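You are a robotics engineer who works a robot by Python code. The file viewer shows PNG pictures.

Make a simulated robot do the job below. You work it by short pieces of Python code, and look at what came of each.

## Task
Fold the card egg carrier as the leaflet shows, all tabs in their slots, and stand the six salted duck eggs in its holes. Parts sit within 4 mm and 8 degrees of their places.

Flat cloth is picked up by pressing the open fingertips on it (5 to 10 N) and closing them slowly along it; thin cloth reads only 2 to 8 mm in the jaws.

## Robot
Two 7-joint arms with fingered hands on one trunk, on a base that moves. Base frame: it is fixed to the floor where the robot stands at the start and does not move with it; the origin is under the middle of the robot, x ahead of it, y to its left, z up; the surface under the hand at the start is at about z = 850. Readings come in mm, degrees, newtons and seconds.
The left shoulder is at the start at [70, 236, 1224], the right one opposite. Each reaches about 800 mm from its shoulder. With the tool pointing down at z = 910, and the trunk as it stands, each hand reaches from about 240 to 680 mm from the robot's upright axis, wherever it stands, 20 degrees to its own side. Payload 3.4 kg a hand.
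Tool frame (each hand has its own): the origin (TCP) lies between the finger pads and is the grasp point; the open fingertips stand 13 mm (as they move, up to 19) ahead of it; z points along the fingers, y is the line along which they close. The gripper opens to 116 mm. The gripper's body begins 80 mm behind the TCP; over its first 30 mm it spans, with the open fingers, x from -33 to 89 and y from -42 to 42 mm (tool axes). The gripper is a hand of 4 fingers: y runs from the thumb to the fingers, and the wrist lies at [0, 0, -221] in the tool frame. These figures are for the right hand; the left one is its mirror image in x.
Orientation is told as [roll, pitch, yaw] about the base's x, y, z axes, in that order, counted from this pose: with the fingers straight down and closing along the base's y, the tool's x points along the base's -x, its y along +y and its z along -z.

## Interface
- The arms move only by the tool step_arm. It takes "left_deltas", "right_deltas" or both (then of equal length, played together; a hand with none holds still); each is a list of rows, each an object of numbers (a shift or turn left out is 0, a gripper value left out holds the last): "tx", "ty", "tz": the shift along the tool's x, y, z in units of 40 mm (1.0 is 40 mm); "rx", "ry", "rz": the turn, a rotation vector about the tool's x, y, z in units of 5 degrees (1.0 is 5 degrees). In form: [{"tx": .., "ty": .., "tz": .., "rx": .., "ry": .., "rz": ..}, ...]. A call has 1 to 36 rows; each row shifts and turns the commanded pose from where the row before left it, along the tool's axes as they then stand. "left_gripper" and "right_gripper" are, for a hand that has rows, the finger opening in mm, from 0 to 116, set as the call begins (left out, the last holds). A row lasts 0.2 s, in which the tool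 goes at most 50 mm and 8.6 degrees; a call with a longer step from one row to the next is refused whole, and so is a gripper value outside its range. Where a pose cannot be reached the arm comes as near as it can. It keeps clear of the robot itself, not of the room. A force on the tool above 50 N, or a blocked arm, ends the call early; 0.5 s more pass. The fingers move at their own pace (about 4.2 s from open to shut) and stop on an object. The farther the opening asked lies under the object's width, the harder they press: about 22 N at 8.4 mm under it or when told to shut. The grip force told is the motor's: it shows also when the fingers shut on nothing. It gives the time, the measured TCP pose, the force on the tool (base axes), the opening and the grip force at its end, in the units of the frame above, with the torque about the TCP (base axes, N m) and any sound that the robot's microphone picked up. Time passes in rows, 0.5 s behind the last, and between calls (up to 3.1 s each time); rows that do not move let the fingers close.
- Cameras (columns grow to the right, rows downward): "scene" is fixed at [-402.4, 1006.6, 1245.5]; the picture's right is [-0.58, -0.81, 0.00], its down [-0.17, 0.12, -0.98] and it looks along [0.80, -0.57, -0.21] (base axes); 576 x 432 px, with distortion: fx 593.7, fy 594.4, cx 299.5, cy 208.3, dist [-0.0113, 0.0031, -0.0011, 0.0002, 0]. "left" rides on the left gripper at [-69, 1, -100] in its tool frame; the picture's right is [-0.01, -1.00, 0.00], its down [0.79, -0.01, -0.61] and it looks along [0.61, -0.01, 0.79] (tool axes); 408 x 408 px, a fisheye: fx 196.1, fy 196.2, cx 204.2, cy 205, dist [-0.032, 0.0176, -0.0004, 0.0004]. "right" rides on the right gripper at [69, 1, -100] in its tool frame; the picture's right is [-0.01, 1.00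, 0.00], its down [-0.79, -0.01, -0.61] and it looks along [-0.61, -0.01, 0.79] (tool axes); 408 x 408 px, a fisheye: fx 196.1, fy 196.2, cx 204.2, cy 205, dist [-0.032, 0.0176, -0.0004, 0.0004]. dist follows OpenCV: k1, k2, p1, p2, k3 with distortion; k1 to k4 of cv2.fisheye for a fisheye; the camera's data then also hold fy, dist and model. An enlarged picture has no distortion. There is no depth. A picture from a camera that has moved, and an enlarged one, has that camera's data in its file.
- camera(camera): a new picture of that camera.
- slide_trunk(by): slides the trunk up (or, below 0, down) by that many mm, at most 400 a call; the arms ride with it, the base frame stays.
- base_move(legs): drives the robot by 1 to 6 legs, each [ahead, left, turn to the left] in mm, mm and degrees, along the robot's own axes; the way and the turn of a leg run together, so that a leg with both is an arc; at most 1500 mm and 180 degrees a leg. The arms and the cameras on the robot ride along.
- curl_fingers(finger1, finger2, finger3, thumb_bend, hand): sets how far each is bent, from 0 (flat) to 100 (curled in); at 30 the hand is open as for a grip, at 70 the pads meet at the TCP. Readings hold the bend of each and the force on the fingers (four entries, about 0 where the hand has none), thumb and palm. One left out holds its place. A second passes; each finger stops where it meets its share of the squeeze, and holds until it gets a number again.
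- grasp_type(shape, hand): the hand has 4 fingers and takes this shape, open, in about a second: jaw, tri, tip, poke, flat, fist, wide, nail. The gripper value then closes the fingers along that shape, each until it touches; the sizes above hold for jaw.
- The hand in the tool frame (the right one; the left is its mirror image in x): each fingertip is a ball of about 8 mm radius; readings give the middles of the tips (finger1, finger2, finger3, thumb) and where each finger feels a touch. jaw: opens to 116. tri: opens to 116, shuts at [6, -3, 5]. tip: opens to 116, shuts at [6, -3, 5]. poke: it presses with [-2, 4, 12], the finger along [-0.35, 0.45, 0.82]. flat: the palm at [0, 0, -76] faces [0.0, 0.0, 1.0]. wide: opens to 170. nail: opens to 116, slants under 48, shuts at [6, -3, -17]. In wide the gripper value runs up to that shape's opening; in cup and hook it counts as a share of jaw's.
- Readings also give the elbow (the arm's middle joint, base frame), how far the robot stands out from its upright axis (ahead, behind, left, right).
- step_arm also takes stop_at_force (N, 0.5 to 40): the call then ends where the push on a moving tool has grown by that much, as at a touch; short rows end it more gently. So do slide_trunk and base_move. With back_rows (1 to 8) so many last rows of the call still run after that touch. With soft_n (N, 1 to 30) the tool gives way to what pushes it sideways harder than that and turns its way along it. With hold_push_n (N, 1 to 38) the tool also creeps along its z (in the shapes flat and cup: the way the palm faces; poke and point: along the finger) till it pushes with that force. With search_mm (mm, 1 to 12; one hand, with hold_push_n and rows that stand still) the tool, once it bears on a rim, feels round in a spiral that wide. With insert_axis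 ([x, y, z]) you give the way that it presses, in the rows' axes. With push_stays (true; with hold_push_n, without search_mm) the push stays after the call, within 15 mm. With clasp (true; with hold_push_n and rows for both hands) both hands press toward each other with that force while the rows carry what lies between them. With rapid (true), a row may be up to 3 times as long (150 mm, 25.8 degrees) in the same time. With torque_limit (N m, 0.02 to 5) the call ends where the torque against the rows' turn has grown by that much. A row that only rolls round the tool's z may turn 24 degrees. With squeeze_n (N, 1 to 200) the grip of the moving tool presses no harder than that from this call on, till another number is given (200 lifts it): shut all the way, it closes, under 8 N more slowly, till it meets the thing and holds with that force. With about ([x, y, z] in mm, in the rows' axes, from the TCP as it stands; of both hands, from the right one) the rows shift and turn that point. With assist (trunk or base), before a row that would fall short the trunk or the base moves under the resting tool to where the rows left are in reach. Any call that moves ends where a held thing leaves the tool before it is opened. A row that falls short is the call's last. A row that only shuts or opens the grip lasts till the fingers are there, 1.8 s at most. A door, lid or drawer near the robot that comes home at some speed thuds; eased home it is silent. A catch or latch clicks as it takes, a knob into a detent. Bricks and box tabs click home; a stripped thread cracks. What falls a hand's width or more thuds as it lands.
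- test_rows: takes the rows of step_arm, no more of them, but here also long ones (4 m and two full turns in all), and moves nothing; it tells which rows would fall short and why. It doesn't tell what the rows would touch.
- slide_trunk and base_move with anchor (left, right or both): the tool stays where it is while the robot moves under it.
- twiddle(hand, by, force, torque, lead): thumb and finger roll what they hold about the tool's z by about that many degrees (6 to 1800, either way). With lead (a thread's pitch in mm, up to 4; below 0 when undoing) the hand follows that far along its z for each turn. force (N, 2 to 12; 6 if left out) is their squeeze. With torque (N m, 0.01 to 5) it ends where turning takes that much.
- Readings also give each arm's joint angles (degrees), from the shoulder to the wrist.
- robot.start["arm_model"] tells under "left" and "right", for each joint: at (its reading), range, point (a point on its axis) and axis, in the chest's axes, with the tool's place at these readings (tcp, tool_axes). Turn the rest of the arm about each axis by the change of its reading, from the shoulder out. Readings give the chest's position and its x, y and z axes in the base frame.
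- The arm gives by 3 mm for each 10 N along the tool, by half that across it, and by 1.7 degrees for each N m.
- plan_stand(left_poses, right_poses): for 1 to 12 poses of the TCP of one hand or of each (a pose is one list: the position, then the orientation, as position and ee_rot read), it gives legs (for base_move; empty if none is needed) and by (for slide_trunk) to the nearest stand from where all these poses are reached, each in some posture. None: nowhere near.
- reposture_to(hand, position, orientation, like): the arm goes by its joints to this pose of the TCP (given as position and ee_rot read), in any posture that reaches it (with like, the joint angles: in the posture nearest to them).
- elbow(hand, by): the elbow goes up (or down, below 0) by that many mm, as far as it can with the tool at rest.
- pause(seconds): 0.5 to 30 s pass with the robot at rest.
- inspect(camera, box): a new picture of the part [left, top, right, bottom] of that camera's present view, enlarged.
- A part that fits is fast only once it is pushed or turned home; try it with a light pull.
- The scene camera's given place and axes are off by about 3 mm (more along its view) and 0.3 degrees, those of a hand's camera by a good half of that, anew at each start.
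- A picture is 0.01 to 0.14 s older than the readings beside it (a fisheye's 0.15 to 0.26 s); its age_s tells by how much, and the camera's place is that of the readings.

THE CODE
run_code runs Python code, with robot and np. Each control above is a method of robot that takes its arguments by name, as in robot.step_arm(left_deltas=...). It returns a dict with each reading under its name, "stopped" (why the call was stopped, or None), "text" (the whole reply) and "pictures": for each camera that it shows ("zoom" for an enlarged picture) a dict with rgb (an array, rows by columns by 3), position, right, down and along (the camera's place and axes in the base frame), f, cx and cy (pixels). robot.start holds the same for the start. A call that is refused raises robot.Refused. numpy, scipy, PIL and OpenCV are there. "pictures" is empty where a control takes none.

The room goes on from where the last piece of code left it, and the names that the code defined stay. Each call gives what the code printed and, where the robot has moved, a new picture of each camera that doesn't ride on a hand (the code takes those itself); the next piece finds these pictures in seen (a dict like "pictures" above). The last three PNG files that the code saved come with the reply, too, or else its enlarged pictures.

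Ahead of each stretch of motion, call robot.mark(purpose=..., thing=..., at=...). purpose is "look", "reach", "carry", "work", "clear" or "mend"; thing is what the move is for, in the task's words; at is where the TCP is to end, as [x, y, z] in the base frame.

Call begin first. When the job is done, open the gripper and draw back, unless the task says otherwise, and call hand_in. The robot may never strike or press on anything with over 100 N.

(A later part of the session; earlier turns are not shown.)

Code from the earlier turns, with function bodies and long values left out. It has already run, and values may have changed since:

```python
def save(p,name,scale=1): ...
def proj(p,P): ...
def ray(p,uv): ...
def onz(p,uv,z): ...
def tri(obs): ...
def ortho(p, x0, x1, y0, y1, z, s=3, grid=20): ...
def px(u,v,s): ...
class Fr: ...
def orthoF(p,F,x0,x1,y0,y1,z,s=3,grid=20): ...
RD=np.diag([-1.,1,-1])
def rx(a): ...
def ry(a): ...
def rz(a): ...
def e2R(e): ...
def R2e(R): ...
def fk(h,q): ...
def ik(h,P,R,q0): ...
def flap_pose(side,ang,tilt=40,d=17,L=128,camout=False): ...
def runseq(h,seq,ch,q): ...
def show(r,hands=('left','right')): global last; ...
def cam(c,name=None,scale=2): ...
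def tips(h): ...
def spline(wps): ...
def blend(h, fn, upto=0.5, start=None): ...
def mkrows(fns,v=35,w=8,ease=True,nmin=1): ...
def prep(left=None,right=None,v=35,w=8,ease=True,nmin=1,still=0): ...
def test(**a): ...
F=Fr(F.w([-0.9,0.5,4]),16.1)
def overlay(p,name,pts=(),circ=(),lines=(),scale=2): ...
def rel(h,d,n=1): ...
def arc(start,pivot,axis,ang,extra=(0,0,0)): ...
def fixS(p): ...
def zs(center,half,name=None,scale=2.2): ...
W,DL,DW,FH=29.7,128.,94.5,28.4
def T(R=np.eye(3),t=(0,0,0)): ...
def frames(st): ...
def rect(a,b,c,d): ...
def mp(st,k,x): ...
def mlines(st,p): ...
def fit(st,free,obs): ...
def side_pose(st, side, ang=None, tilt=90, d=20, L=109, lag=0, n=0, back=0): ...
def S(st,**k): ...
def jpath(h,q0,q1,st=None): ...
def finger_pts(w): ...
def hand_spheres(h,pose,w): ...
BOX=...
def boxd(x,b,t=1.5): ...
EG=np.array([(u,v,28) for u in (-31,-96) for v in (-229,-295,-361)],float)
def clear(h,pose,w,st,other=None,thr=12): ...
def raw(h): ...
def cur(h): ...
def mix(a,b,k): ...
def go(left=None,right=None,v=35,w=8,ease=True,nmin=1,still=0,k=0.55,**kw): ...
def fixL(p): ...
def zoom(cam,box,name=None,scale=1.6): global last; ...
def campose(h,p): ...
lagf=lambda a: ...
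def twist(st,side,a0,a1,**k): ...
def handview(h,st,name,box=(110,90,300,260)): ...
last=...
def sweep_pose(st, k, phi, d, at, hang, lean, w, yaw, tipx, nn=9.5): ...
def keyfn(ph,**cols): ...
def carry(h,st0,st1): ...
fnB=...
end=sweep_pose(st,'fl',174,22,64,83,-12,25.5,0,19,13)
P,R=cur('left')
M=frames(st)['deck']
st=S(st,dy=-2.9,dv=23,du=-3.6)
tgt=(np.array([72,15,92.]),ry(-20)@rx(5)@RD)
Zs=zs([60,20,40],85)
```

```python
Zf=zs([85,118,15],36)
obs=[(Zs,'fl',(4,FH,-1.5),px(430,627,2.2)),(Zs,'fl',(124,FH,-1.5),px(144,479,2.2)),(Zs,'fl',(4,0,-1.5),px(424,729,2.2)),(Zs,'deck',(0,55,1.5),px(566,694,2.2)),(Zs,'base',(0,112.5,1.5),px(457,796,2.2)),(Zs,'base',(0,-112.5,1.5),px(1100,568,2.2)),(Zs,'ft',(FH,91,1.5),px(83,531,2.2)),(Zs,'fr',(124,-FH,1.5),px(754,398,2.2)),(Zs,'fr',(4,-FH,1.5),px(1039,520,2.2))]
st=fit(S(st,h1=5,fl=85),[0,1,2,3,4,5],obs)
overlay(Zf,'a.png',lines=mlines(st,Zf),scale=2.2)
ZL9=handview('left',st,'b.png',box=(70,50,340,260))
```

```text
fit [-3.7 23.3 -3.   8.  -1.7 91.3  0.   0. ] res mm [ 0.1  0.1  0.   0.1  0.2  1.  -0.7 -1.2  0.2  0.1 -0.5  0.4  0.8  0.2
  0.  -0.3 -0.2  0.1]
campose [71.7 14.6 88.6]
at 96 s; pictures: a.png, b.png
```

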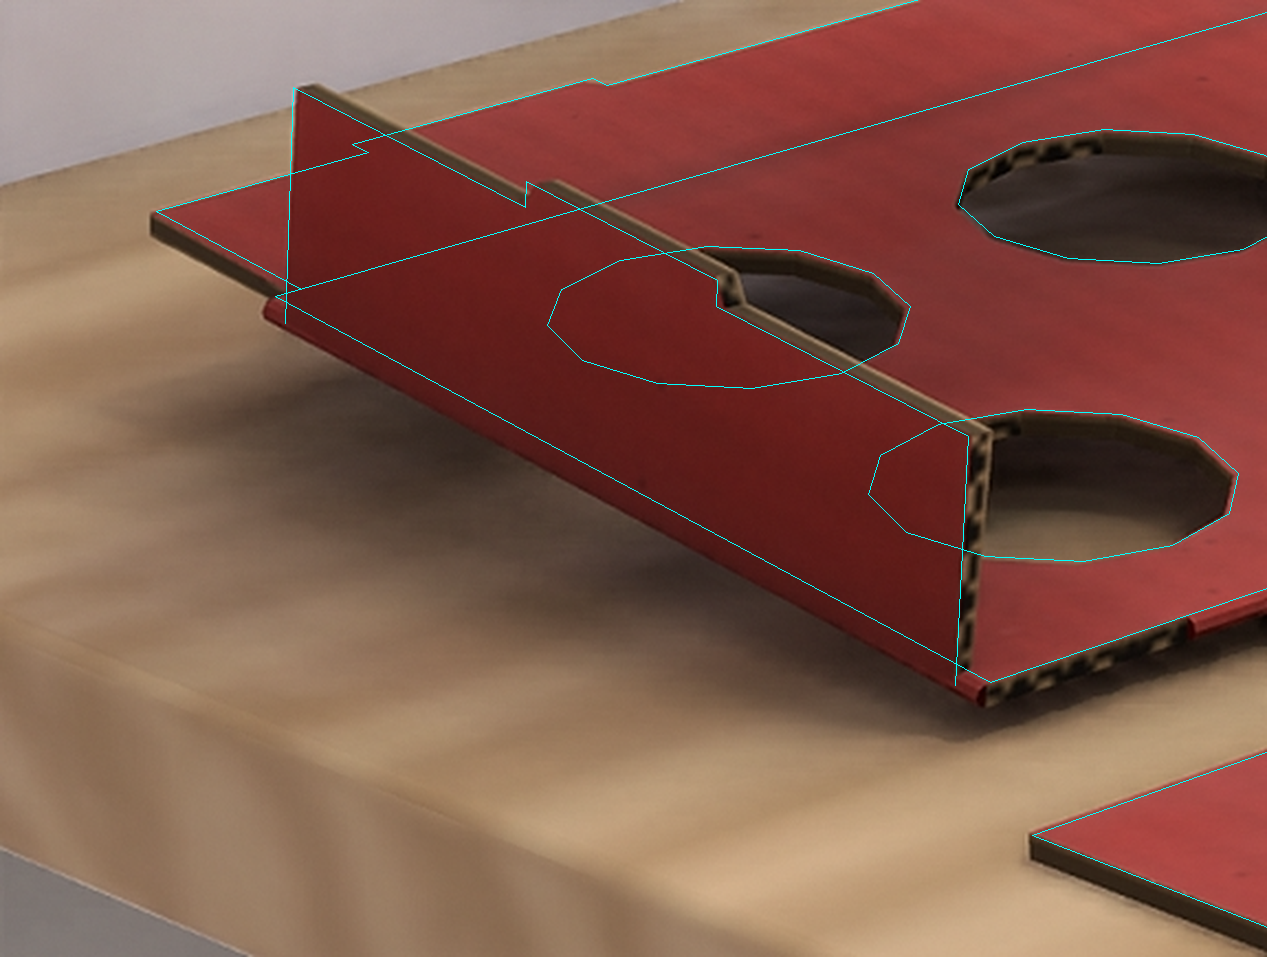

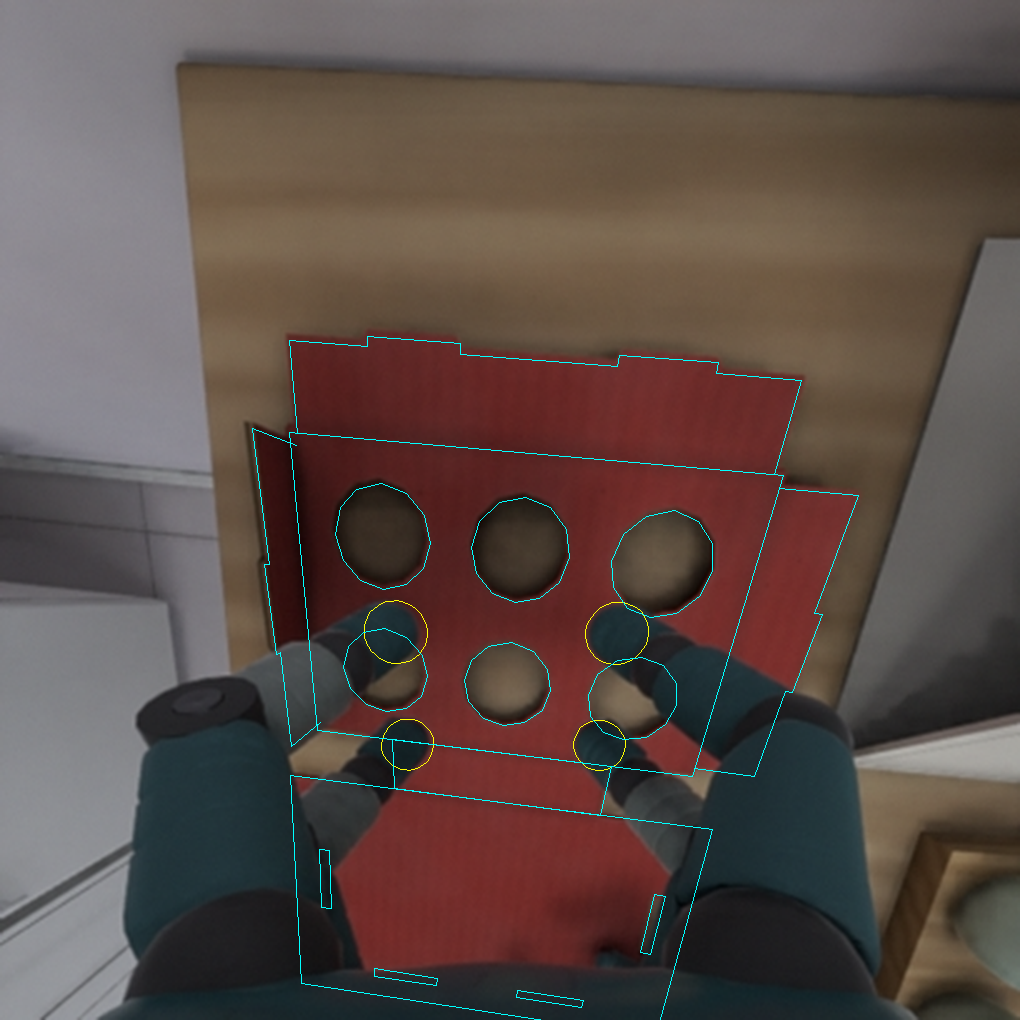

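```python
print('leaflet foot',F.l(onz(Zs,px(1081,497,2.2),852)),F.l(onz(ZL9,px(857,760,2.5),852)),'stand back',F.l(onz(Zs,px(638,385,2.2),852)),F.l(onz(ZL9,px(983,238,2.5),852)))
Zl=zs([110,-130,130],110,'b.png')
def ballpose(st,ball,R,w,sx=19,sy=-1):
    M=frames(st)['base']; P=np.array(ball,float)-R@np.array([sx,sy*(w/2+8),5.])
    return M[:3,:3]@P+M[:3,3],M[:3,:3]@R
oR=hand_spheres('right',cur('right'),22)
for lean in (-34,-38,-42):
  for w_ in (54,62):
    p1=ballpose(st,(122,-134.5,11.5),ry(lean)@rx(-1)@RD,w_)
    X,rr,nm=hand_spheres('left',p1,w_); M=frames(st)['deck']
    print(lean,w_,p1[0].round(),clear('left',p1,w_,st,oR,30)); print('   ',((X[[0,8,16,24]]-M[:3,3])@M[:3,:3]).round(1).tolist())
```

```text
leaflet foot [  36.73 -135.77    0.  ] [  33.32 -148.32    0.  ] stand back [ 222.97 -136.19    0.  ] [ 226.66 -137.21    0.  ]
-34 54 [126. -83.  24.] {'deck': ('f20', -5.6), 'fr': ('f30', 0.7), 'ft': ('f10', 4.3), 'table': ('f20', 4.0), 'leaflet': ('f35', -1.3)}
    [[127.0, -64.5, 13.8], [93.4, -64.5, -3.9], [92.8, -134.5, -2.8], [126.5, -134.5, 14.9]]
-34 62 [126. -79.  24.] {'deck': ('f20', -5.5), 'fr': ('f30', 0.7), 'ft': ('f10', 4.2), 'table': ('f20', 3.9), 'leaflet': ('f35', -0.0)}
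    [[127.1, -56.5, 13.7], [93.5, -56.5, -4.0], [92.8, -134.5, -2.8], [126.5, -134.5, 14.9]]
-38 54 [125. -83.  25.] {'deck': ('f20', -5.7), 'fr': ('f30', 0.7), 'ft': ('f10', 6.8), 'table': ('f20', 4.0), 'leaflet': ('f35', -2.7)}
    [[125.8, -64.5, 16.1], [93.5, -64.5, -3.8], [92.8, -134.5, -2.8], [125.2, -134.5, 17.2]]
-38 62 [125. -79.  25.] {'deck': ('f20', -5.6), 'fr': ('f30', 0.7), 'ft': ('f10', 6.7), 'table': ('f20', 3.9), 'leaflet': ('f35', -1.1)}
    [[125.9, -56.5, 16.0], [93.6, -56.5, -3.9], [92.8, -134.5, -2.8], [125.2, -134.5, 17.2]]
-42 54 [124. -83.  26.] {'deck': ('f20', -5.7), 'fr': ('f30', 0.7), 'ft': ('f10', 9.3), 'table': ('f20', 4.1), 'leaflet': ('f35', -3.8)}
    [[124.4, -64.5, 18.4], [93.6, -64.5, -3.8], [92.8, -134.5, -2.8], [123.7, -134.5, 19.4]]
-42 62 [124. -79.  26.] {'deck': ('f20', -5.6), 'fr': ('f30', 0.7), 'ft': ('f10', 9.1), 'table': ('f20', 4.0), 'leaflet': ('f35', -1.9)}
    [[124.5, -56.5, 18.3], [93.6, -56.5, -3.9], [92.8, -134.5, -2.8], [123.7, -134.5, 19.4]]
at 96 s; pictures: b.png
```

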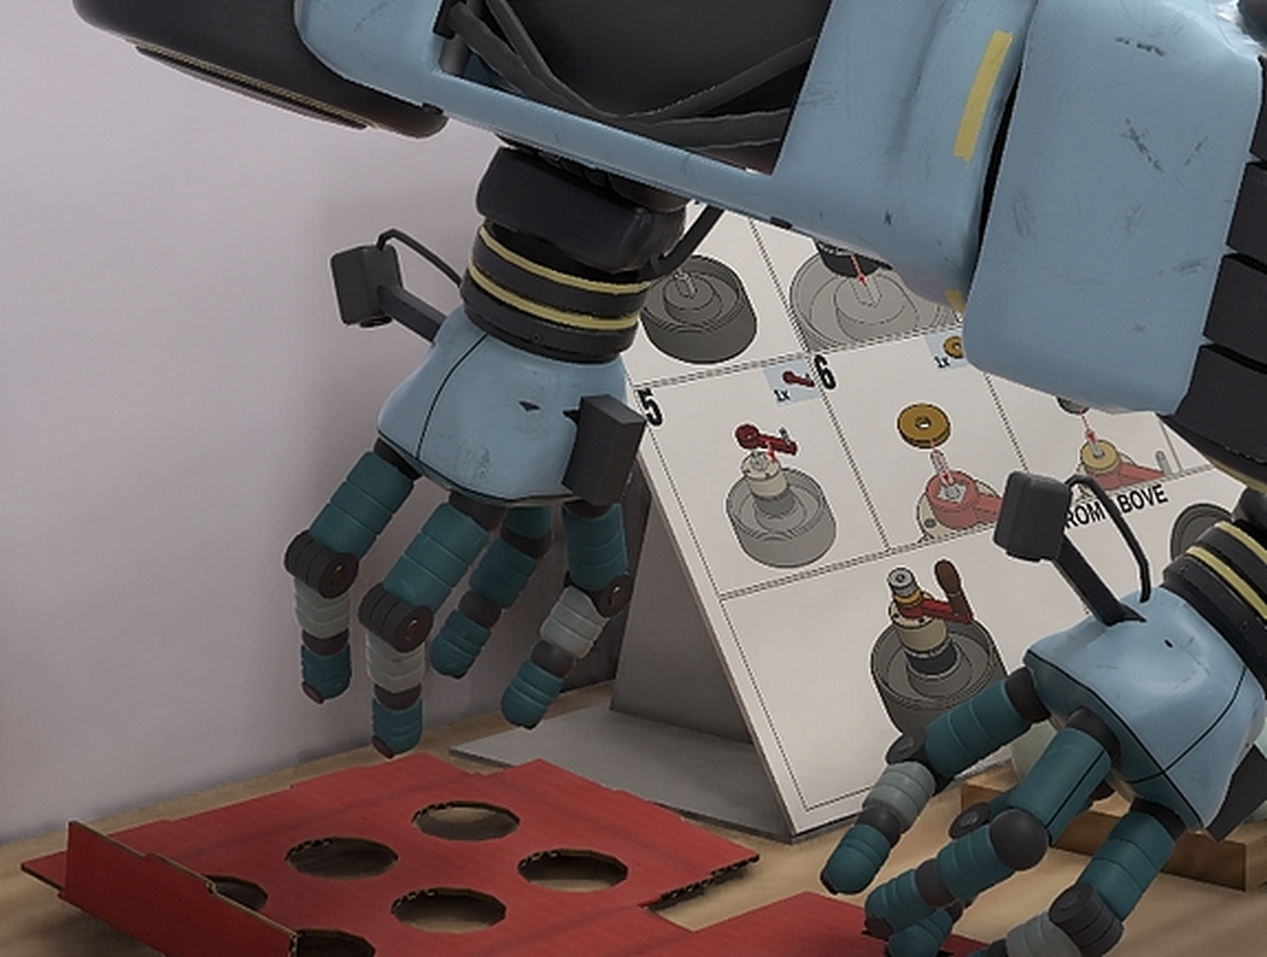

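```python
LEAF=(36.5,-135)
def clear(h,pose,w,st,other=None,thr=12):
    X,rr,nm=hand_spheres(h,pose,w); out={}
    def add(k,d):
        i=np.argmin(d)
        if d[i]<thr: out[k]=(nm[i],round(float(d[i]),1))
    for k,M in frames(st).items():
        x=(X-M[:3,3])@M[:3,:3]; d=boxd(x,BOX[k])
        if k=='deck':
            rho=np.min([np.hypot(x[:,0]-u,x[:,1]-v) for u in (35,93) for v in (-58,0,58)],axis=0); d=np.hypot(d,np.maximum(0,19.8-rho))
        add(k,d-rr)
    add('table',boxd(X-[0,0,-23],(-190,275,-2000,170),20)-rr)
    add('leaflet',boxd((X-[LEAF[0],0,0])@ry(-61),(0,303,-2000,LEAF[1]),3)-rr)
    if len(EG): add('eggs',np.min(np.linalg.norm(X[:,None]-EG[None]-[0,0,6],axis=2),axis=1)-27-rr)
    if other is not None:
        Y,r2,_=other; add('hand',np.min(np.linalg.norm(X[:,None]-Y[None],axis=2)-r2[None],axis=1)-rr)
    return out
Rr=ry(-36)@RD
p1=ballpose(st,(122,-135,11),Rr,60)
wp=[ballpose(st,(126,-118,42),ry(-30)@rx(4)@RD,60),ballpose(st,(123,-135,29),ry(-34)@rx(2)@RD,60),p1]
fn=spline([cur('left')]+wp)
for s in np.linspace(0,1,14): print(round(s,2),fn(s)[0].round(),clear('left',fn(s),60,st,oR))
r=test(left=wp,v=18)
```

```text
0.0 [71. 14. 91.] {}
0.08 [85.  3. 87.] {}
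0.15 [96. -8. 83.] {}
0.23 [106. -19.  80.] {}
0.31 [115. -29.  75.] {}
0.38 [121. -38.  71.] {}
0.46 [126. -47.  67.] {}
0.54 [129. -55.  62.] {}
0.62 [131. -63.  58.] {'leaflet': ('f34', 9.4)}
0.69 [130. -71.  53.] {'leaflet': ('f34', 3.7)}
0.77 [127. -79.  48.] {'fr': ('f30', 10.4), 'leaflet': ('f34', 0.0)}
0.85 [126. -81.  42.] {'fr': ('f30', 6.5), 'leaflet': ('f35', -0.9)}
0.92 [126. -81.  34.] {'deck': ('f20', 11.2), 'fr': ('f30', 2.0), 'leaflet': ('f35', 0.1)}
1.0 [125. -81.  25.] {'deck': ('f21', 5.6), 'fr': ('f30', 1.3), 'ft': ('f10', 6.2), 'table': ('f20', 4.5), 'leaflet': ('f35', 2.2)}
[10] every row is in reach
left fingertips at the last pose, as now bent (base frame): [[718.0, 442.0, 881.0], [688.0, 436.0, 858.0], [702.0, 377.0, 858.0], [732.0, 384.0, 880.0]]
at 96 s; pictures: scene
```

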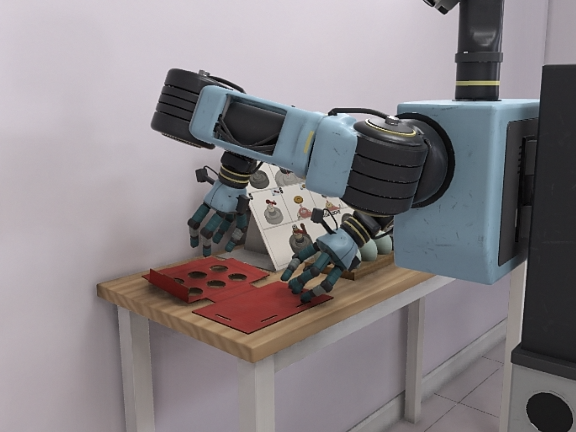

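```python
sh=F.l(last['chest position'])+np.array([67,234,0]); res=[]
for yw in (-25,-15,-8,0,8,15):
  for lean in (-30,-34,-40):
    for ro in (0,):
      for w_ in (60,68):
        R=rz(yw)@ry(lean)@rx(ro)@RD
        L_=122+(w_+16)*np.sin(np.radians(yw))
        p=ballpose(st,(L_,-135,10.5),R,w_); c_=clear('left',p,w_,st,oR,40)
        print(yw,lean,w_,round(L_),{k:v[1] for k,v in c_.items() if k in('leaflet','deck','ft','hand')},round(np.linalg.norm(p[0]-221*p[1][:,2]-sh)))
```

```text
-25 -30 60 90 {'deck': 2.3, 'ft': 2.9, 'leaflet': -6.0} 494
-25 -30 68 87 {'deck': 2.3, 'ft': 2.9, 'leaflet': -7.7} 491
-25 -34 60 90 {'deck': 3.9, 'ft': 5.5, 'leaflet': -8.8} 482
-25 -34 68 87 {'deck': 4.7, 'ft': 5.5, 'leaflet': -6.7} 479
-25 -40 60 90 {'deck': 3.9, 'ft': 9.3, 'leaflet': -6.6} 465
-25 -40 68 87 {'deck': 4.5, 'ft': 9.3, 'leaflet': -3.8} 462
-15 -30 60 102 {'deck': 2.1, 'ft': 2.2, 'leaflet': -1.0} 501
-15 -30 68 100 {'deck': 2.1, 'ft': 2.2, 'leaflet': 1.7} 498
-15 -34 60 102 {'deck': 4.5, 'ft': 4.8, 'leaflet': -0.2} 489
-15 -34 68 100 {'deck': 2.1, 'ft': 4.8, 'leaflet': 2.5} 486
-15 -40 60 102 {'deck': 5.1, 'ft': 8.6, 'leaflet': -0.7} 472
-15 -40 68 100 {'deck': 1.3, 'ft': 8.6, 'leaflet': -1.3} 469
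-8 -30 60 111 {'deck': 2.0, 'ft': 2.1, 'leaflet': 0.5} 507
-8 -30 68 110 {'deck': 1.3, 'ft': 2.1, 'leaflet': 1.3} 505
-8 -34 60 111 {'deck': 4.4, 'ft': 4.6, 'leaflet': -0.4} 496
-8 -34 68 110 {'deck': 0.8, 'ft': 4.6, 'leaflet': 0.8} 493
-8 -40 60 111 {'deck': 4.6, 'ft': 8.3, 'leaflet': -1.1} 480
-8 -40 68 110 {'deck': 0.0, 'ft': 8.3, 'leaflet': 0.5} 478
0 -30 60 122 {'deck': 2.0, 'ft': 2.0, 'leaflet': 3.6} 517
0 -30 68 122 {'deck': 1.1, 'ft': 2.0, 'leaflet': 6.0} 516
0 -34 60 122 {'deck': 4.4, 'ft': 4.5, 'leaflet': 2.6} 507
0 -34 68 122 {'deck': 0.6, 'ft': 4.5, 'leaflet': 5.3} 505
0 -40 60 122 {'deck': 4.6, 'ft': 8.2, 'leaflet': 1.9} 492
0 -40 68 122 {'deck': -0.1, 'ft': 8.2, 'leaflet': 4.7} 490
8 -30 60 133 {'deck': 2.0, 'ft': 2.1, 'leaflet': 5.2} 529
8 -30 68 134 {'deck': 2.0, 'ft': 2.1, 'leaflet': 8.6} 528
8 -34 60 133 {'deck': 4.4, 'ft': 4.6, 'leaflet': 4.1} 520
8 -34 68 134 {'deck': 1.8, 'ft': 4.6, 'leaflet': 7.6} 518
8 -40 60 133 {'deck': 4.7, 'ft': 8.3, 'leaflet': 3.2} 507
8 -40 68 134 {'deck': 1.1, 'ft': 8.3, 'leaflet': 6.5} 506
15 -30 60 142 {'deck': 2.1, 'ft': 2.2, 'leaflet': 0.1} 542
15 -30 68 144 {'deck': 2.1, 'ft': 2.2, 'leaflet': 3.7} 541
15 -34 60 142 {'deck': 4.5, 'ft': 4.8, 'leaflet': -0.0} 533
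15 -34 68 144 {'deck': 3.7, 'ft': 4.8, 'leaflet': 3.2} 532
15 -40 60 142 {'deck': 4.5, 'ft': 8.6, 'leaflet': 0.6} 522
15 -40 68 144 {'deck': 2.9, 'ft': 8.6, 'leaflet': 3.2} 521
at 96 s; pictures: none, as the robot has not moved
```

```python
def rotst(st,c,ang):
    s=np.array(st,float); o=np.array(c,float)+(rz(ang)@np.r_[s[:2]-c,0])[:2]; s[:2]=o; s[2]+=ang; return s
cR=tips('right')[1:3].mean(0)[:2]; print(cR)
stR=rotst(st,cR,10); print(stR, mp(stR,'base',[(-146,112.5,0),(0,112.5,0)]))
for lean in (-28,-34):
  for ro,w_ in ((-14,50),(-16,42)):
    for L_ in (130,143):
        p=ballpose(stR,(L_,-134,10),ry(lean)@rx(ro)@RD,w_); c_=clear('left',p,w_,stR,oR,40)
        print(lean,ro,w_,L_,c_,round(np.linalg.norm(p[0]-221*p[1][:,2]-sh)))
Rr=ry(-34)@RD
wp=[ballpose(st,(120,-56,36),ry(-30)@RD,43.5),ballpose(st,(122,-56,12.5),Rr,43.5)]
fn=spline([cur('left')]+wp)
for s in np.linspace(0.5,1,6): print(round(s,2),fn(s)[0].round(),clear('left',fn(s),43.5,st,oR))
```

```text
[-113.99  -34.49]
[-15.36  41.55   6.99   7.95  -1.67  91.3    0.     0.  ] [[-173.96  135.46   -1.5 ]
 [ -29.05  153.22   -1.5 ]]
-28 -14 50 130 {'deck': ('f23', 0.5), 'fr': ('f30', 0.9), 'ft': ('f11', -7.7), 'table': ('f20', -8.0)} 503
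-28 -14 50 143 {'deck': ('f23', -7.5), 'fr': ('f30', 1.6), 'ft': ('f11', -8.7), 'table': ('f20', -8.0)} 514
-28 -16 42 130 {'deck': ('f12', 1.8), 'fr': ('f30', 0.9), 'ft': ('f11', -8.3), 'table': ('f20', -8.0)} 502
-28 -16 42 143 {'deck': ('f23', -7.6), 'fr': ('f30', 1.6), 'ft': ('f11', -8.7), 'table': ('f20', -8.0)} 514
-34 -14 50 130 {'deck': ('f23', 0.7), 'fr': ('f30', 0.9), 'ft': ('f10', -7.9), 'table': ('f20', -8.0)} 488
-34 -14 50 143 {'deck': ('f23', -7.4), 'fr': ('f30', 1.6), 'ft': ('f10', -6.5), 'table': ('f20', -8.0)} 499
-34 -16 42 130 {'deck': ('f24', 1.8), 'fr': ('f30', 0.9), 'ft': ('f10', -7.9), 'table': ('f20', -8.0)} 488
-34 -16 42 143 {'deck': ('f23', -6.8), 'fr': ('f30', 1.6), 'ft': ('f10', -6.4), 'table': ('f20', -8.0)} 499
0.5 [122.  -7.  62.] {}
0.6 [126.  -9.  56.] {}
0.7 [129. -10.  49.] {}
0.8 [129. -10.  42.] {}
0.9 [130. -10.  34.] {'deck': ('f21', 9.1)}
1.0 [130. -10.  26.] {'deck': ('f21', 2.8), 'ft': ('f10', 6.4), 'table': ('f20', 6.0)}
at 96 s; pictures: none, as the robot has not moved
```

```python
for lean in (-28,-34):
  for ro,w_ in ((14,50),(16,43)):
    for L_ in (130,143):
        p=ballpose(stR,(L_,-134,10),ry(lean)@rx(ro)@RD,w_); c_=clear('left',p,w_,stR,oR,40)
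        print(lean,ro,w_,L_,c_,round(np.linalg.norm(p[0]-221*p[1][:,2]-sh)))
        X,rr,nm=hand_spheres('left',p,w_); M=frames(stR)['deck']; print('   ',((X[[0,8,16,24]]-M[:3,3])@M[:3,:3]).round(1).tolist())
```

```text
-28 14 50 130 {'deck': ('f20', 3.2), 'fr': ('f30', 0.9), 'ft': ('f10', 14.2), 'table': ('f30', 3.5), 'leaflet': ('body', 19.2)} 557
    [[130.0, -70.0, 23.7], [94.7, -70.0, 9.7], [100.6, -134.0, -5.2], [135.9, -134.0, 8.9]]
-28 14 50 143 {'deck': ('f20', -1.2), 'fr': ('f30', 1.6), 'ft': ('f10', 12.8), 'table': ('f30', 3.5), 'leaflet': ('body', 21.6)} 567
    [[142.9, -70.0, 22.3], [107.6, -70.0, 8.3], [113.5, -134.0, -6.6], [148.9, -134.0, 7.5]]
-28 16 43 130 {'deck': ('f20', 0.5), 'fr': ('f30', 0.9), 'ft': ('f10', 14.5), 'table': ('f30', 3.5), 'leaflet': ('body', 12.6)} 566
    [[129.9, -77.3, 24.0], [94.6, -77.3, 10.0], [100.6, -134.0, -5.2], [135.9, -134.0, 8.9]]
-28 16 43 143 {'deck': ('f20', -1.0), 'fr': ('f30', 1.6), 'ft': ('f10', 13.1), 'table': ('f30', 3.5), 'leaflet': ('neck', 13.5)} 575
    [[142.8, -77.3, 22.6], [107.5, -77.3, 8.5], [113.5, -134.0, -6.6], [148.9, -134.0, 7.5]]
-34 14 50 130 {'deck': ('f20', 2.8), 'fr': ('f30', 0.9), 'ft': ('f10', 17.2), 'table': ('f30', 3.5), 'leaflet': ('body', 18.2)} 543
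    [[126.8, -70.0, 26.6], [93.2, -70.0, 9.0], [100.6, -134.0, -5.2], [134.3, -134.0, 12.5]]
-34 14 50 143 {'deck': ('f20', -1.6), 'fr': ('f30', 1.6), 'ft': ('f20', 14.7), 'table': ('f30', 3.5), 'leaflet': ('body', 19.8)} 553
    [[139.8, -70.0, 25.2], [106.1, -70.0, 7.6], [113.5, -134.0, -6.6], [147.2, -134.0, 11.1]]
-34 16 43 130 {'deck': ('f20', -0.2), 'fr': ('f30', 0.9), 'ft': ('f10', 17.4), 'table': ('f30', 3.5), 'leaflet': ('body', 11.6)} 552
    [[126.7, -77.3, 26.9], [93.1, -77.3, 9.2], [100.6, -134.0, -5.2], [134.3, -134.0, 12.5]]
-34 16 43 143 {'deck': ('f20', -1.7), 'fr': ('f30', 1.6), 'ft': ('f20', 14.9), 'table': ('f30', 3.5), 'leaflet': ('body', 13.5)} 561
    [[139.6, -77.3, 25.5], [106.0, -77.3, 7.8], [113.5, -134.0, -6.6], [147.2, -134.0, 11.1]]
at 96 s; pictures: none, as the robot has not moved
```

```python
for yw,ro,w_ in ((-16,21,50),(-18,19,56),(-20,22,46)):
    p=ballpose(stR,(141,-134,10),rz(yw)@ry(-30)@rx(ro)@RD,w_); c_=clear('left',p,w_,stR,oR,40)
    print(yw,ro,w_,c_,round(np.linalg.norm(p[0]-221*p[1][:,2]-sh)))
    X,rr,nm=hand_spheres('left',p,w_); M=frames(stR)['deck']; print('   ',((X[[0,8,16,24]]-M[:3,3])@M[:3,:3]).round(1).tolist())
robot.mark(purpose='work',thing='card egg carrier (swing it clear of the leaflet for the right flap)',at=F.w(ballpose(stR,(122,-46,12),Rr,43.5)[0]).tolist())
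wp=[ballpose(st,(121,-56,36),ry(-31)@RD,43.5),ballpose(st,(123,-55,12.),Rr,43.5)]
r=go(left=wp,v=18)
ZL9=handview('left',st,'b.png',box=(90,70,320,260))
M=frames(st)['deck']; print((tips('left')-M[:3,3])@M[:3,:3])
Zs=zs([110,-10,20],55); overlay(Zs,'a.png',lines=mlines(st,Zs),scale=2.2)
```

```text
-16 21 50 {'deck': ('f20', 3.9), 'fr': ('f30', 1.4), 'ft': ('f20', 6.7), 'table': ('f30', 3.5), 'leaflet': ('neck', 21.7)} 555
    [[152.9, -80.6, 28.8], [119.4, -71.5, 13.4], [111.6, -134.0, -6.4], [145.1, -143.1, 9.1]]
-18 19 56 {'deck': ('f20', 3.2), 'fr': ('f30', 1.4), 'ft': ('f20', 4.1), 'table': ('f30', 3.5), 'leaflet': ('body', 27.4)} 547
    [[156.8, -75.8, 28.2], [123.6, -65.6, 12.7], [111.6, -134.0, -6.4], [144.8, -144.2, 9.1]]
-20 22 46 {'deck': ('f20', 3.2), 'fr': ('f30', 1.4), 'ft': ('f20', 4.5), 'table': ('f30', 3.5), 'leaflet': ('body', 19.4)} 552
    [[155.3, -87.3, 28.2], [122.5, -76.0, 12.7], [111.6, -134.0, -6.4], [144.4, -145.3, 9.1]]
t 98.3 stopped None {}
  left card pos [131.2  -8.4  22. ] rot [  0.2 -33.4  -3. ] F [ 0.82 -0.76  2.  ] M [ 0.06  0.03 -0.04] w 43.5 g 0.1 q [  96.   13. -116.   80. -115.   55.  -12.] ff [0.1, 1.7, 0.2, 0.0, 0.1, 0.0]
  right card pos [-109.9  -26.3   27.1] rot [  -0.3   52.2 -121.9] F [ 1.91 -0.97 18.3 ] M [0.08 0.2  0.  ] w 22.6 g 0.0 q [  74.   52. -106.  136. -160.   38.  -35.] ff [0.1, 2.6, 15.5, 0.0, 0.1, 0.0]
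    left aim [130.8  -9.1  25.3] off [ 0.5  0.7 -3.3]
    left_touch [None, [22.8, 33.7, 13.7], None, None]
    right_still pressing with 20
    right_touch [None, [-22.9, 18.8, 12.9], [-22.5, -20.4, 12.7], None]
campose [131.   -6.8  23.5]
[[127.55   3.98  13.62]
 [ 94.35   5.78  -4.25]
 [ 93.88 -54.82  -4.63]
 [127.92 -53.72  13.57]]
at 98 s; pictures: scene, b.png, a.png
```

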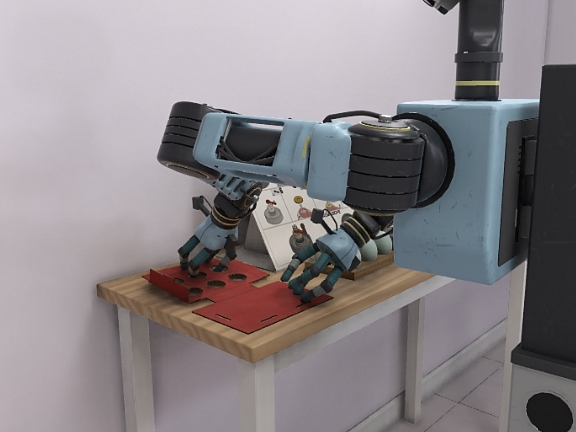

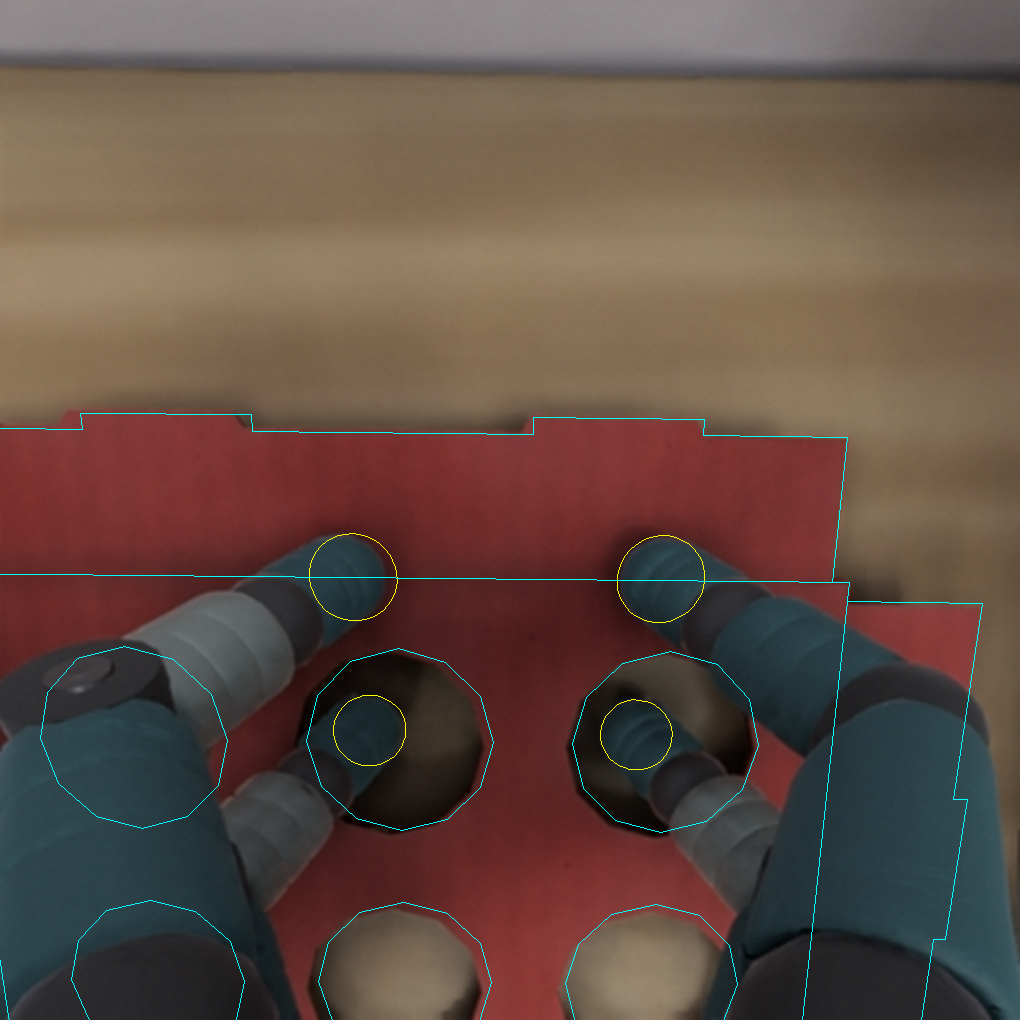

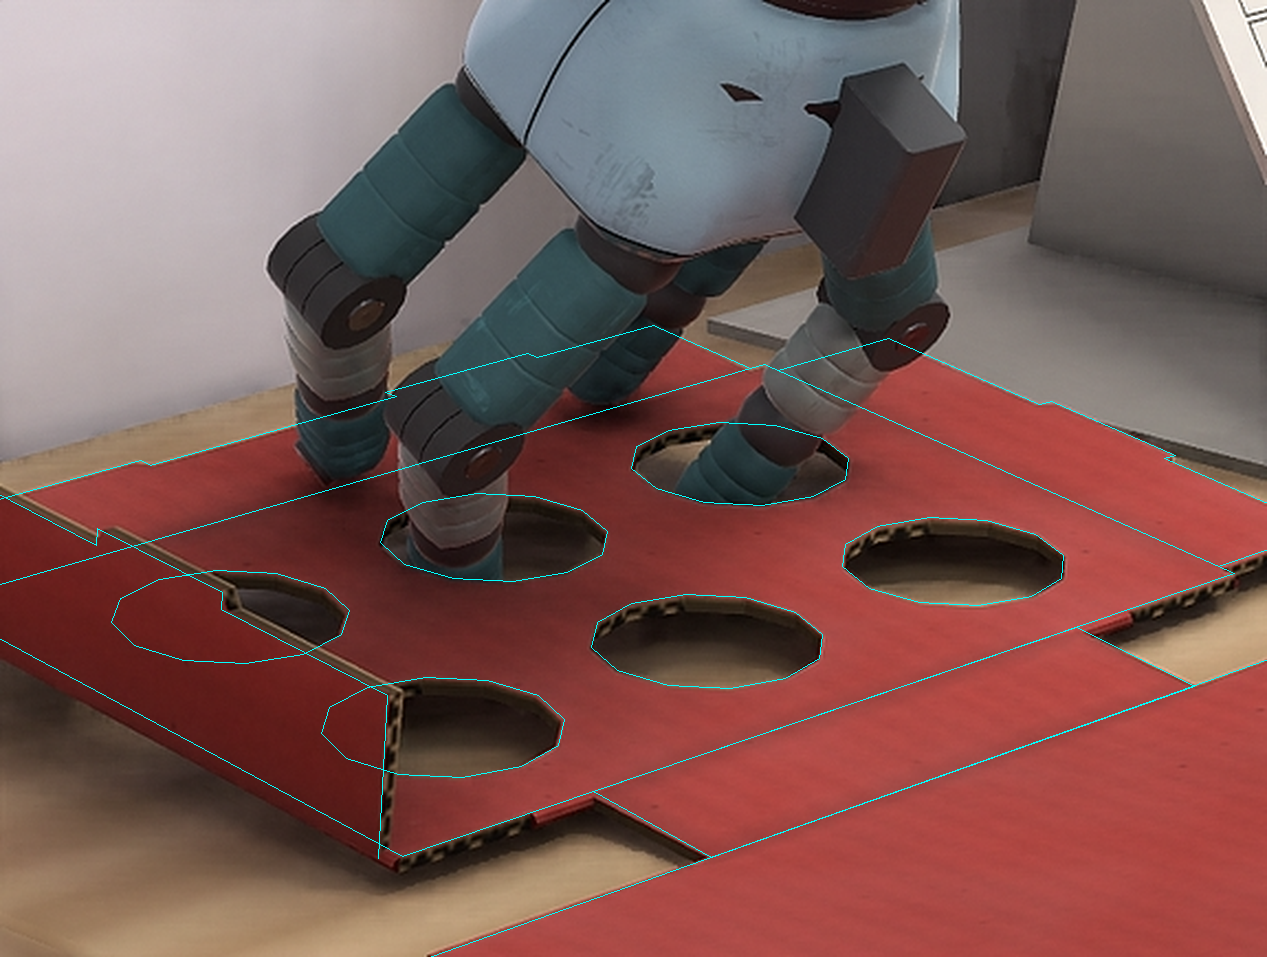

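```python
r=go(left=[ballpose(rotst(st,cR,1.5),(123,-50,12.5),Rr,43.5),ballpose(stR,(123,-49,12.5),Rr,43.5)],v=10)
Rk=rz(-16)@ry(-30)@rx(21)@RD
robot.mark(purpose='reach',thing='card egg carrier (right flap)',at=F.w(ballpose(stR,(141,-135,11),Rk,50)[0]).tolist())
wp=[ballpose(stR,(118,-58,32),ry(-33)@rx(2)@RD,45),ballpose(stR,(137,-138,34),Rk,50)]
r=go(left=wp,v=18,w=6,left_gripper=50)
ZL9=handview('left',stR,'b.png',box=(90,70,320,260))
Zs=zs([20,30,10],105); overlay(Zs,'a.png',lines=mlines(stR,Zs),scale=2.2)
```

```text
t 100.3 stopped None {}
  left card pos [121.7  39.   25.8] rot [  0.2 -34.    6.8] F [ 0.94 -2.15  0.1 ] M [-0.04  0.    0.05] w 43.4 g 0.1 q [  99.   18. -118.   87. -117.   60.   -1.] ff [0.1, 2.6, 0.0, 0.1, 0.1, 0.0]
  right card pos [-110.   -25.3   27.4] rot [  -0.4   52.3 -121.8] F [-1.44 -0.31 19.6 ] M [0.08 0.17 0.11] w 22.7 g 0.1 q [  74.   52. -106.  136. -160.   38.  -35.] ff [0.0, 7.1, 13.0, 0.0, 0.1, 0.0]
    left aim [121.9  39.   25.8] off [-0.2  0.1  0. ]
    left_touch [None, [21.8, 36.8, 7.9], None, None]
    right_still pressing with 20
    right_touch [None, [-23.1, 20.6, 15.2], [-23.2, -24.8, 14.6], None]
t 103.3 stopped None {}
  left card pos [150.4 -50.9  55.5] rot [ 20.7 -30.2  -8.8] F [ 0.91 -0.47  0.8 ] M [0.   0.   0.01] w 49.3 g 0.1 q [  94.  -13. -116.   47. -106.   73.  -27.] ff [0.0, 0.1, 0.1, 0.1, 0.1, 0.1]
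  right card pos [-110.5  -26.1   26.8] rot [  -0.2   52.3 -121.6] F [-3.93  3.32 20.3 ] M [ 0.03  0.16 -0.02] w 22.6 g 0.1 q [  74.   52. -106.  136. -160.   38.  -35.] ff [0.0, 9.3, 10.7, 0.1, 0.0, 0.1]
    left aim [150.1 -51.4  56.3] off [ 0.3  0.5 -0.8]
    right_still pressing with 20
    right_touch [None, [-22.1, 22.5, 14.1], [-23.8, -22.8, 14.0], None]
campose [151.  -49.3  55. ]
at 103 s; pictures: scene, b.png, a.png
```

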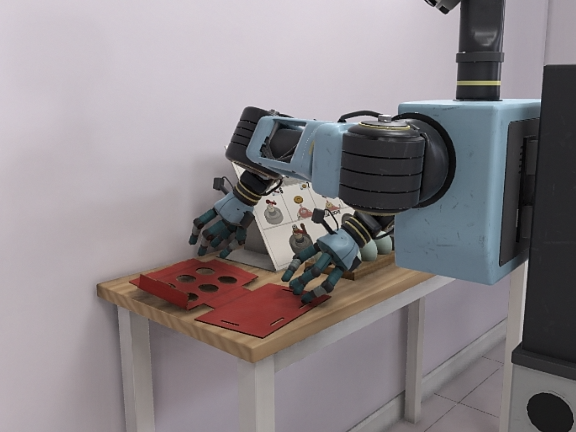

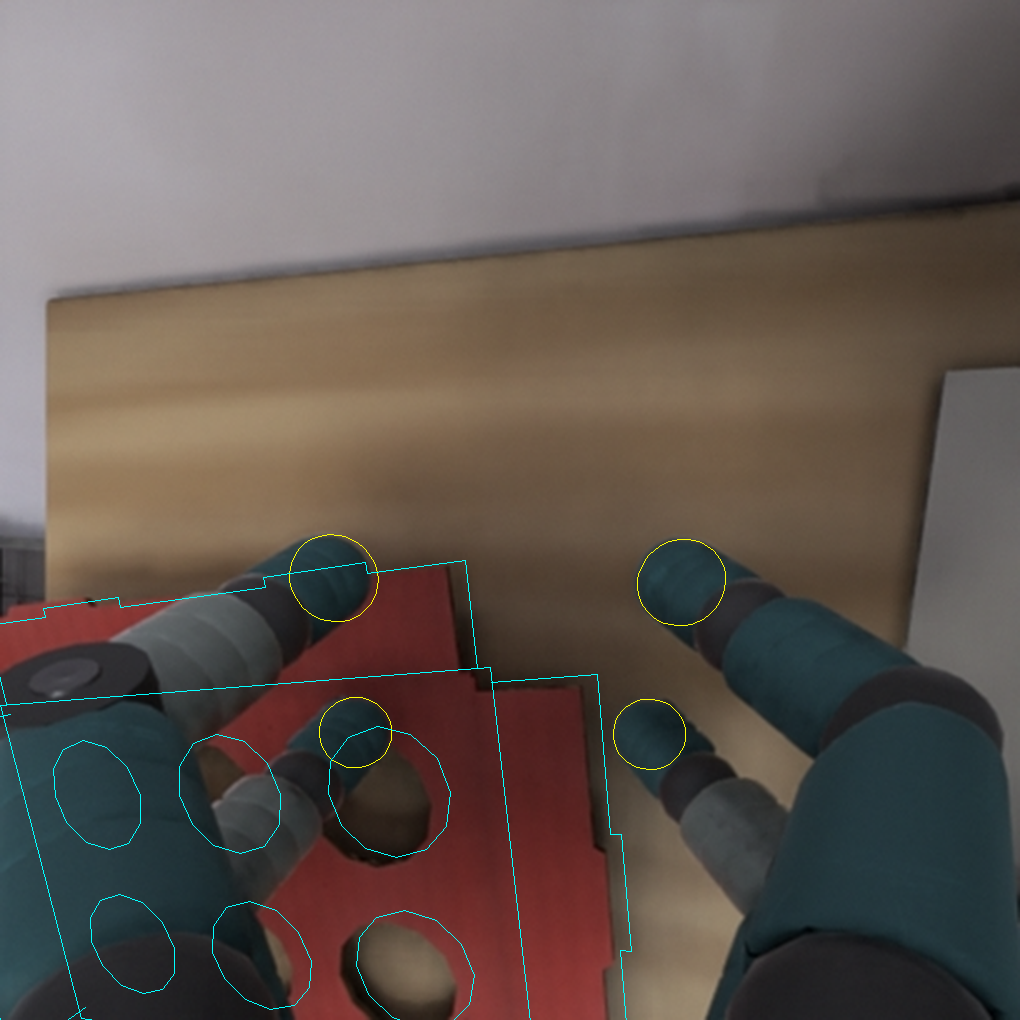

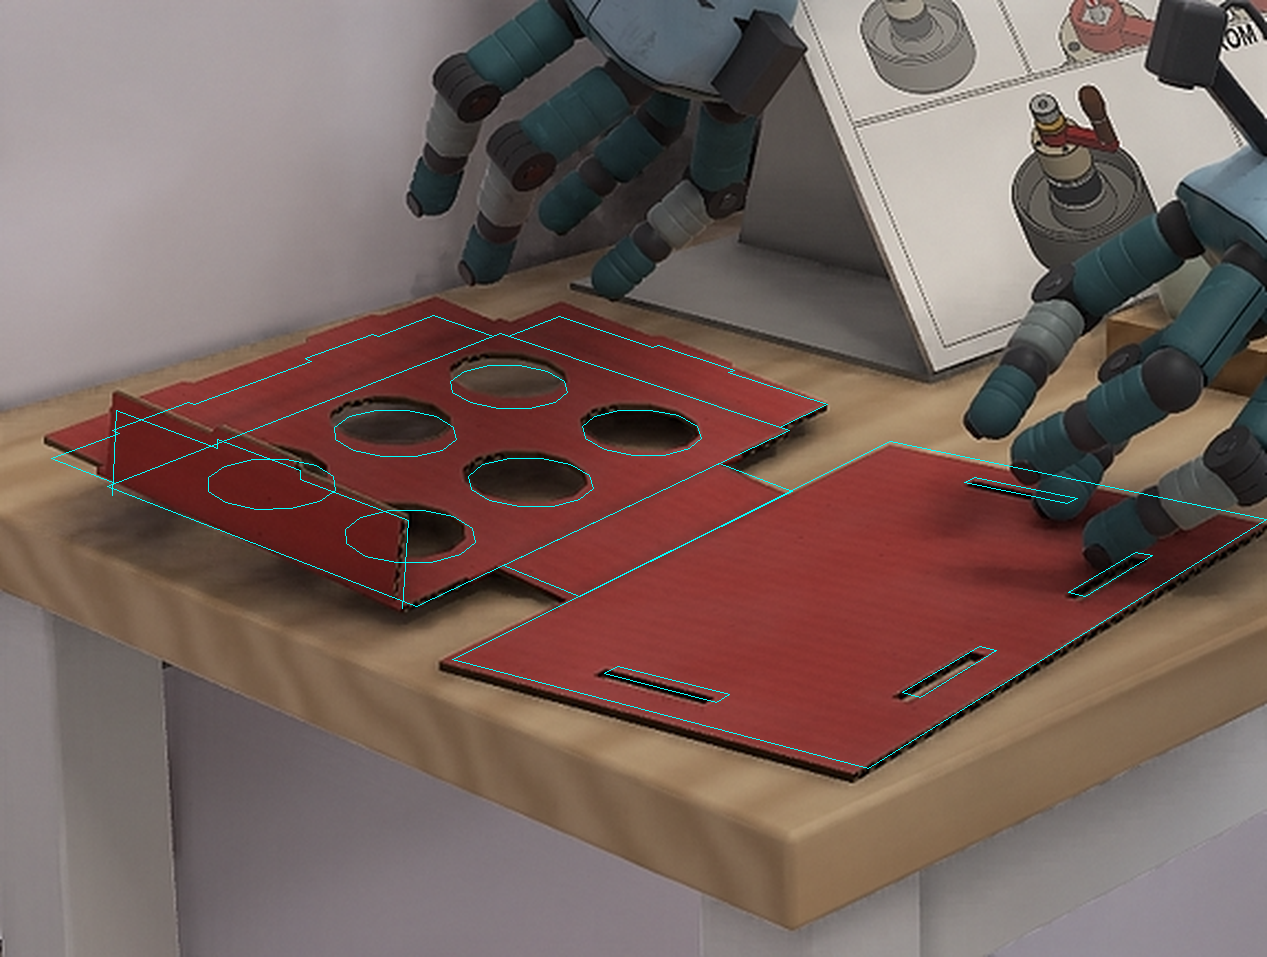

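```python
obs=[(Zs,'base',(0,112.5,1.5),px(440,662,2.2)),(Zs,'base',(-146,112.5,1.5),px(855,774,2.2)),(Zs,'base',(0,-112.5,1.5),px(889,442,2.2)),(Zs,'ft',(FH,-91,1.5),px(437,297,2.2)),(Zs,'ft',(FH,91,1.5),px(44,437,2.2)),(Zs,'fr',(124,-FH,1.5),px(563,302,2.2)),(Zs,'fr',(4,-FH,1.5),px(826,403,2.2)),(Zs,'deck',(0,55,1.5),px(497,567,2.2))]
st=fit(stR,[0,1,2,3,4],obs)
ZL9=handview('left',st,'b.png',box=(110,150,300,330))
def indeck(st,X): M=frames(st)['deck']; return ((np.asarray(X)-M[:3,3])@M[:3,:3]).round(1)
def inbase(st,X): M=frames(st)['base']; return ((np.asarray(X)-M[:3,3])@M[:3,:3]).round(1)
print(inbase(st,tips('left')), inbase(st,mp(st,'fr',(108,-FH,0))))
```

```text
fit [-15.4  44.4   6.3   9.7  -1.   91.3   0.    0. ] res mm [ 0.3 -0.1 -0.3 -0.1 -0.3  1.  -0.6  0.1  1.3 -0.2 -0.5  0.1  0.4  0.6
 -0.3 -0.6]
campose [151.  -49.3  55. ]
[[ 174.9  -85.7   73.1]
 [ 143.5  -75.6   54. ]
 [ 139.  -139.    34.3]
 [ 170.1 -147.5   53. ]] [ 136.  -122.9   21.4]
at 103 s; pictures: b.png
```

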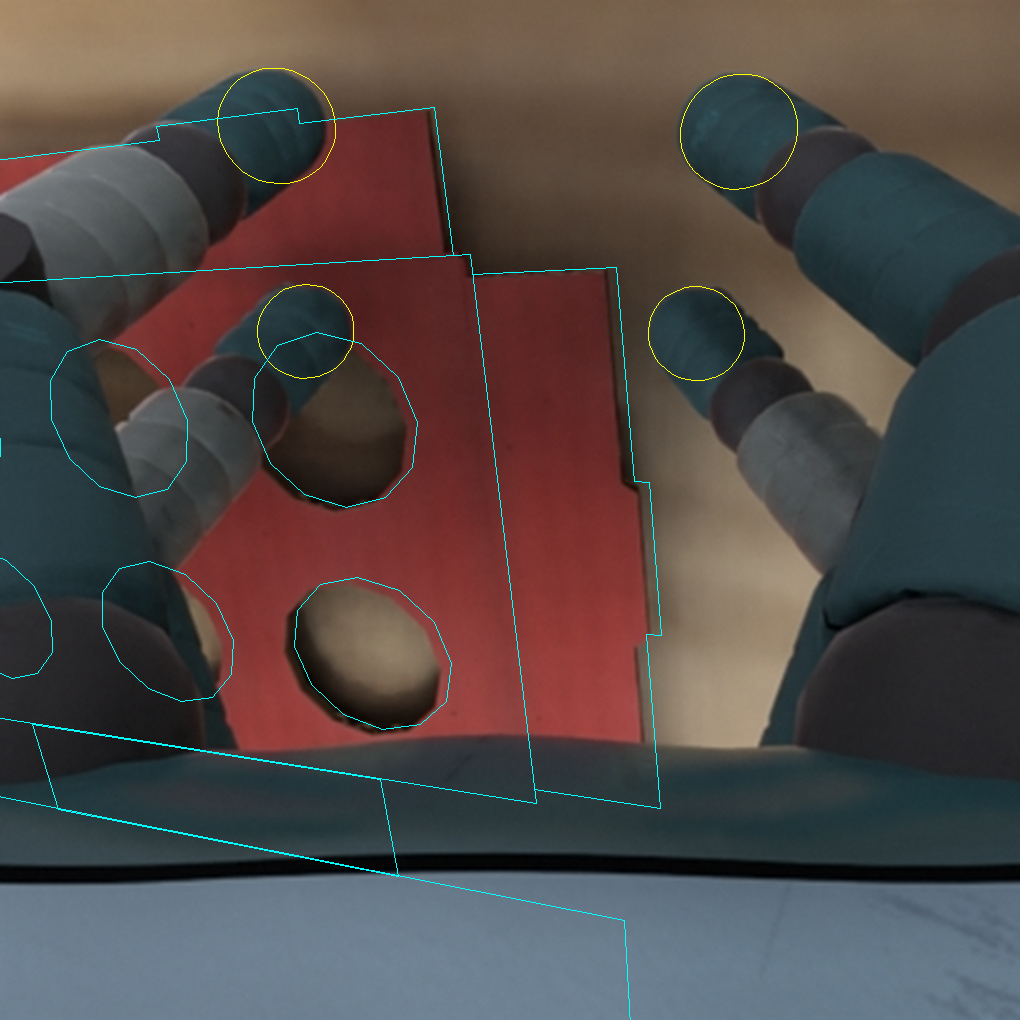

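```python
def rpose(L_,v_,z_,ro,w_=50,yw=-16,lean=-30): return ballpose(st,(L_,v_,z_),rz(yw)@ry(lean)@rx(ro)@RD,w_)
wp=[rpose(138.5,-134,20,21),rpose(138.5,-125.5,14,20)]
r=go(left=wp,v=8,still=2)
print(inbase(st,tips('left')))
ZL9=handview('left',st,'b.png',box=(110,150,300,330))
Zs=zs([130,-45,20],45); overlay(Zs,'a.png',lines=mlines(st,Zs),scale=2.2)
```

```text
t 105.3 stopped None {}
  left card pos [149.5 -38.3  35.5] rot [ 20.1 -30.   -9.6] F [ 0.03  0.1  -0.5 ] M [0.01 0.01 0.  ] w 49.7 g 0.0 q [  94.  -10. -117.   51. -107.   71.  -25.] ff [0.1, 0.0, 0.1, 0.0, 0.1, 0.1]
  right card pos [-109.6  -27.    28.6] rot [   0.5   52.2 -121.2] F [-1.17  0.65 20.1 ] M [-0.1  -0.01  0.03] w 21.2 g 0.1 q [  74.   52. -106.  137. -160.   38.  -35.] ff [0.0, 12.5, 8.1, 0.1, 0.0, 0.0]
    left aim [149.3 -37.7  35.8] off [ 0.2 -0.6 -0.3]
    left_mean force [-0.06  0.07  0.21]
    right_mean force [-1.57  1.19 19.83]
    right_still pressing with 20
    right_touch [None, [-22.6, 20.8, 14.6], [-23.1, -19.3, 14.4], None]
[[ 176.2  -72.8   52.5]
 [ 144.6  -63.1   34.1]
 [ 139.  -125.8   14.4]
 [ 170.  -134.8   33.1]]
campose [151.3 -36.9  36.2]
at 105 s; pictures: scene, b.png, a.png
```

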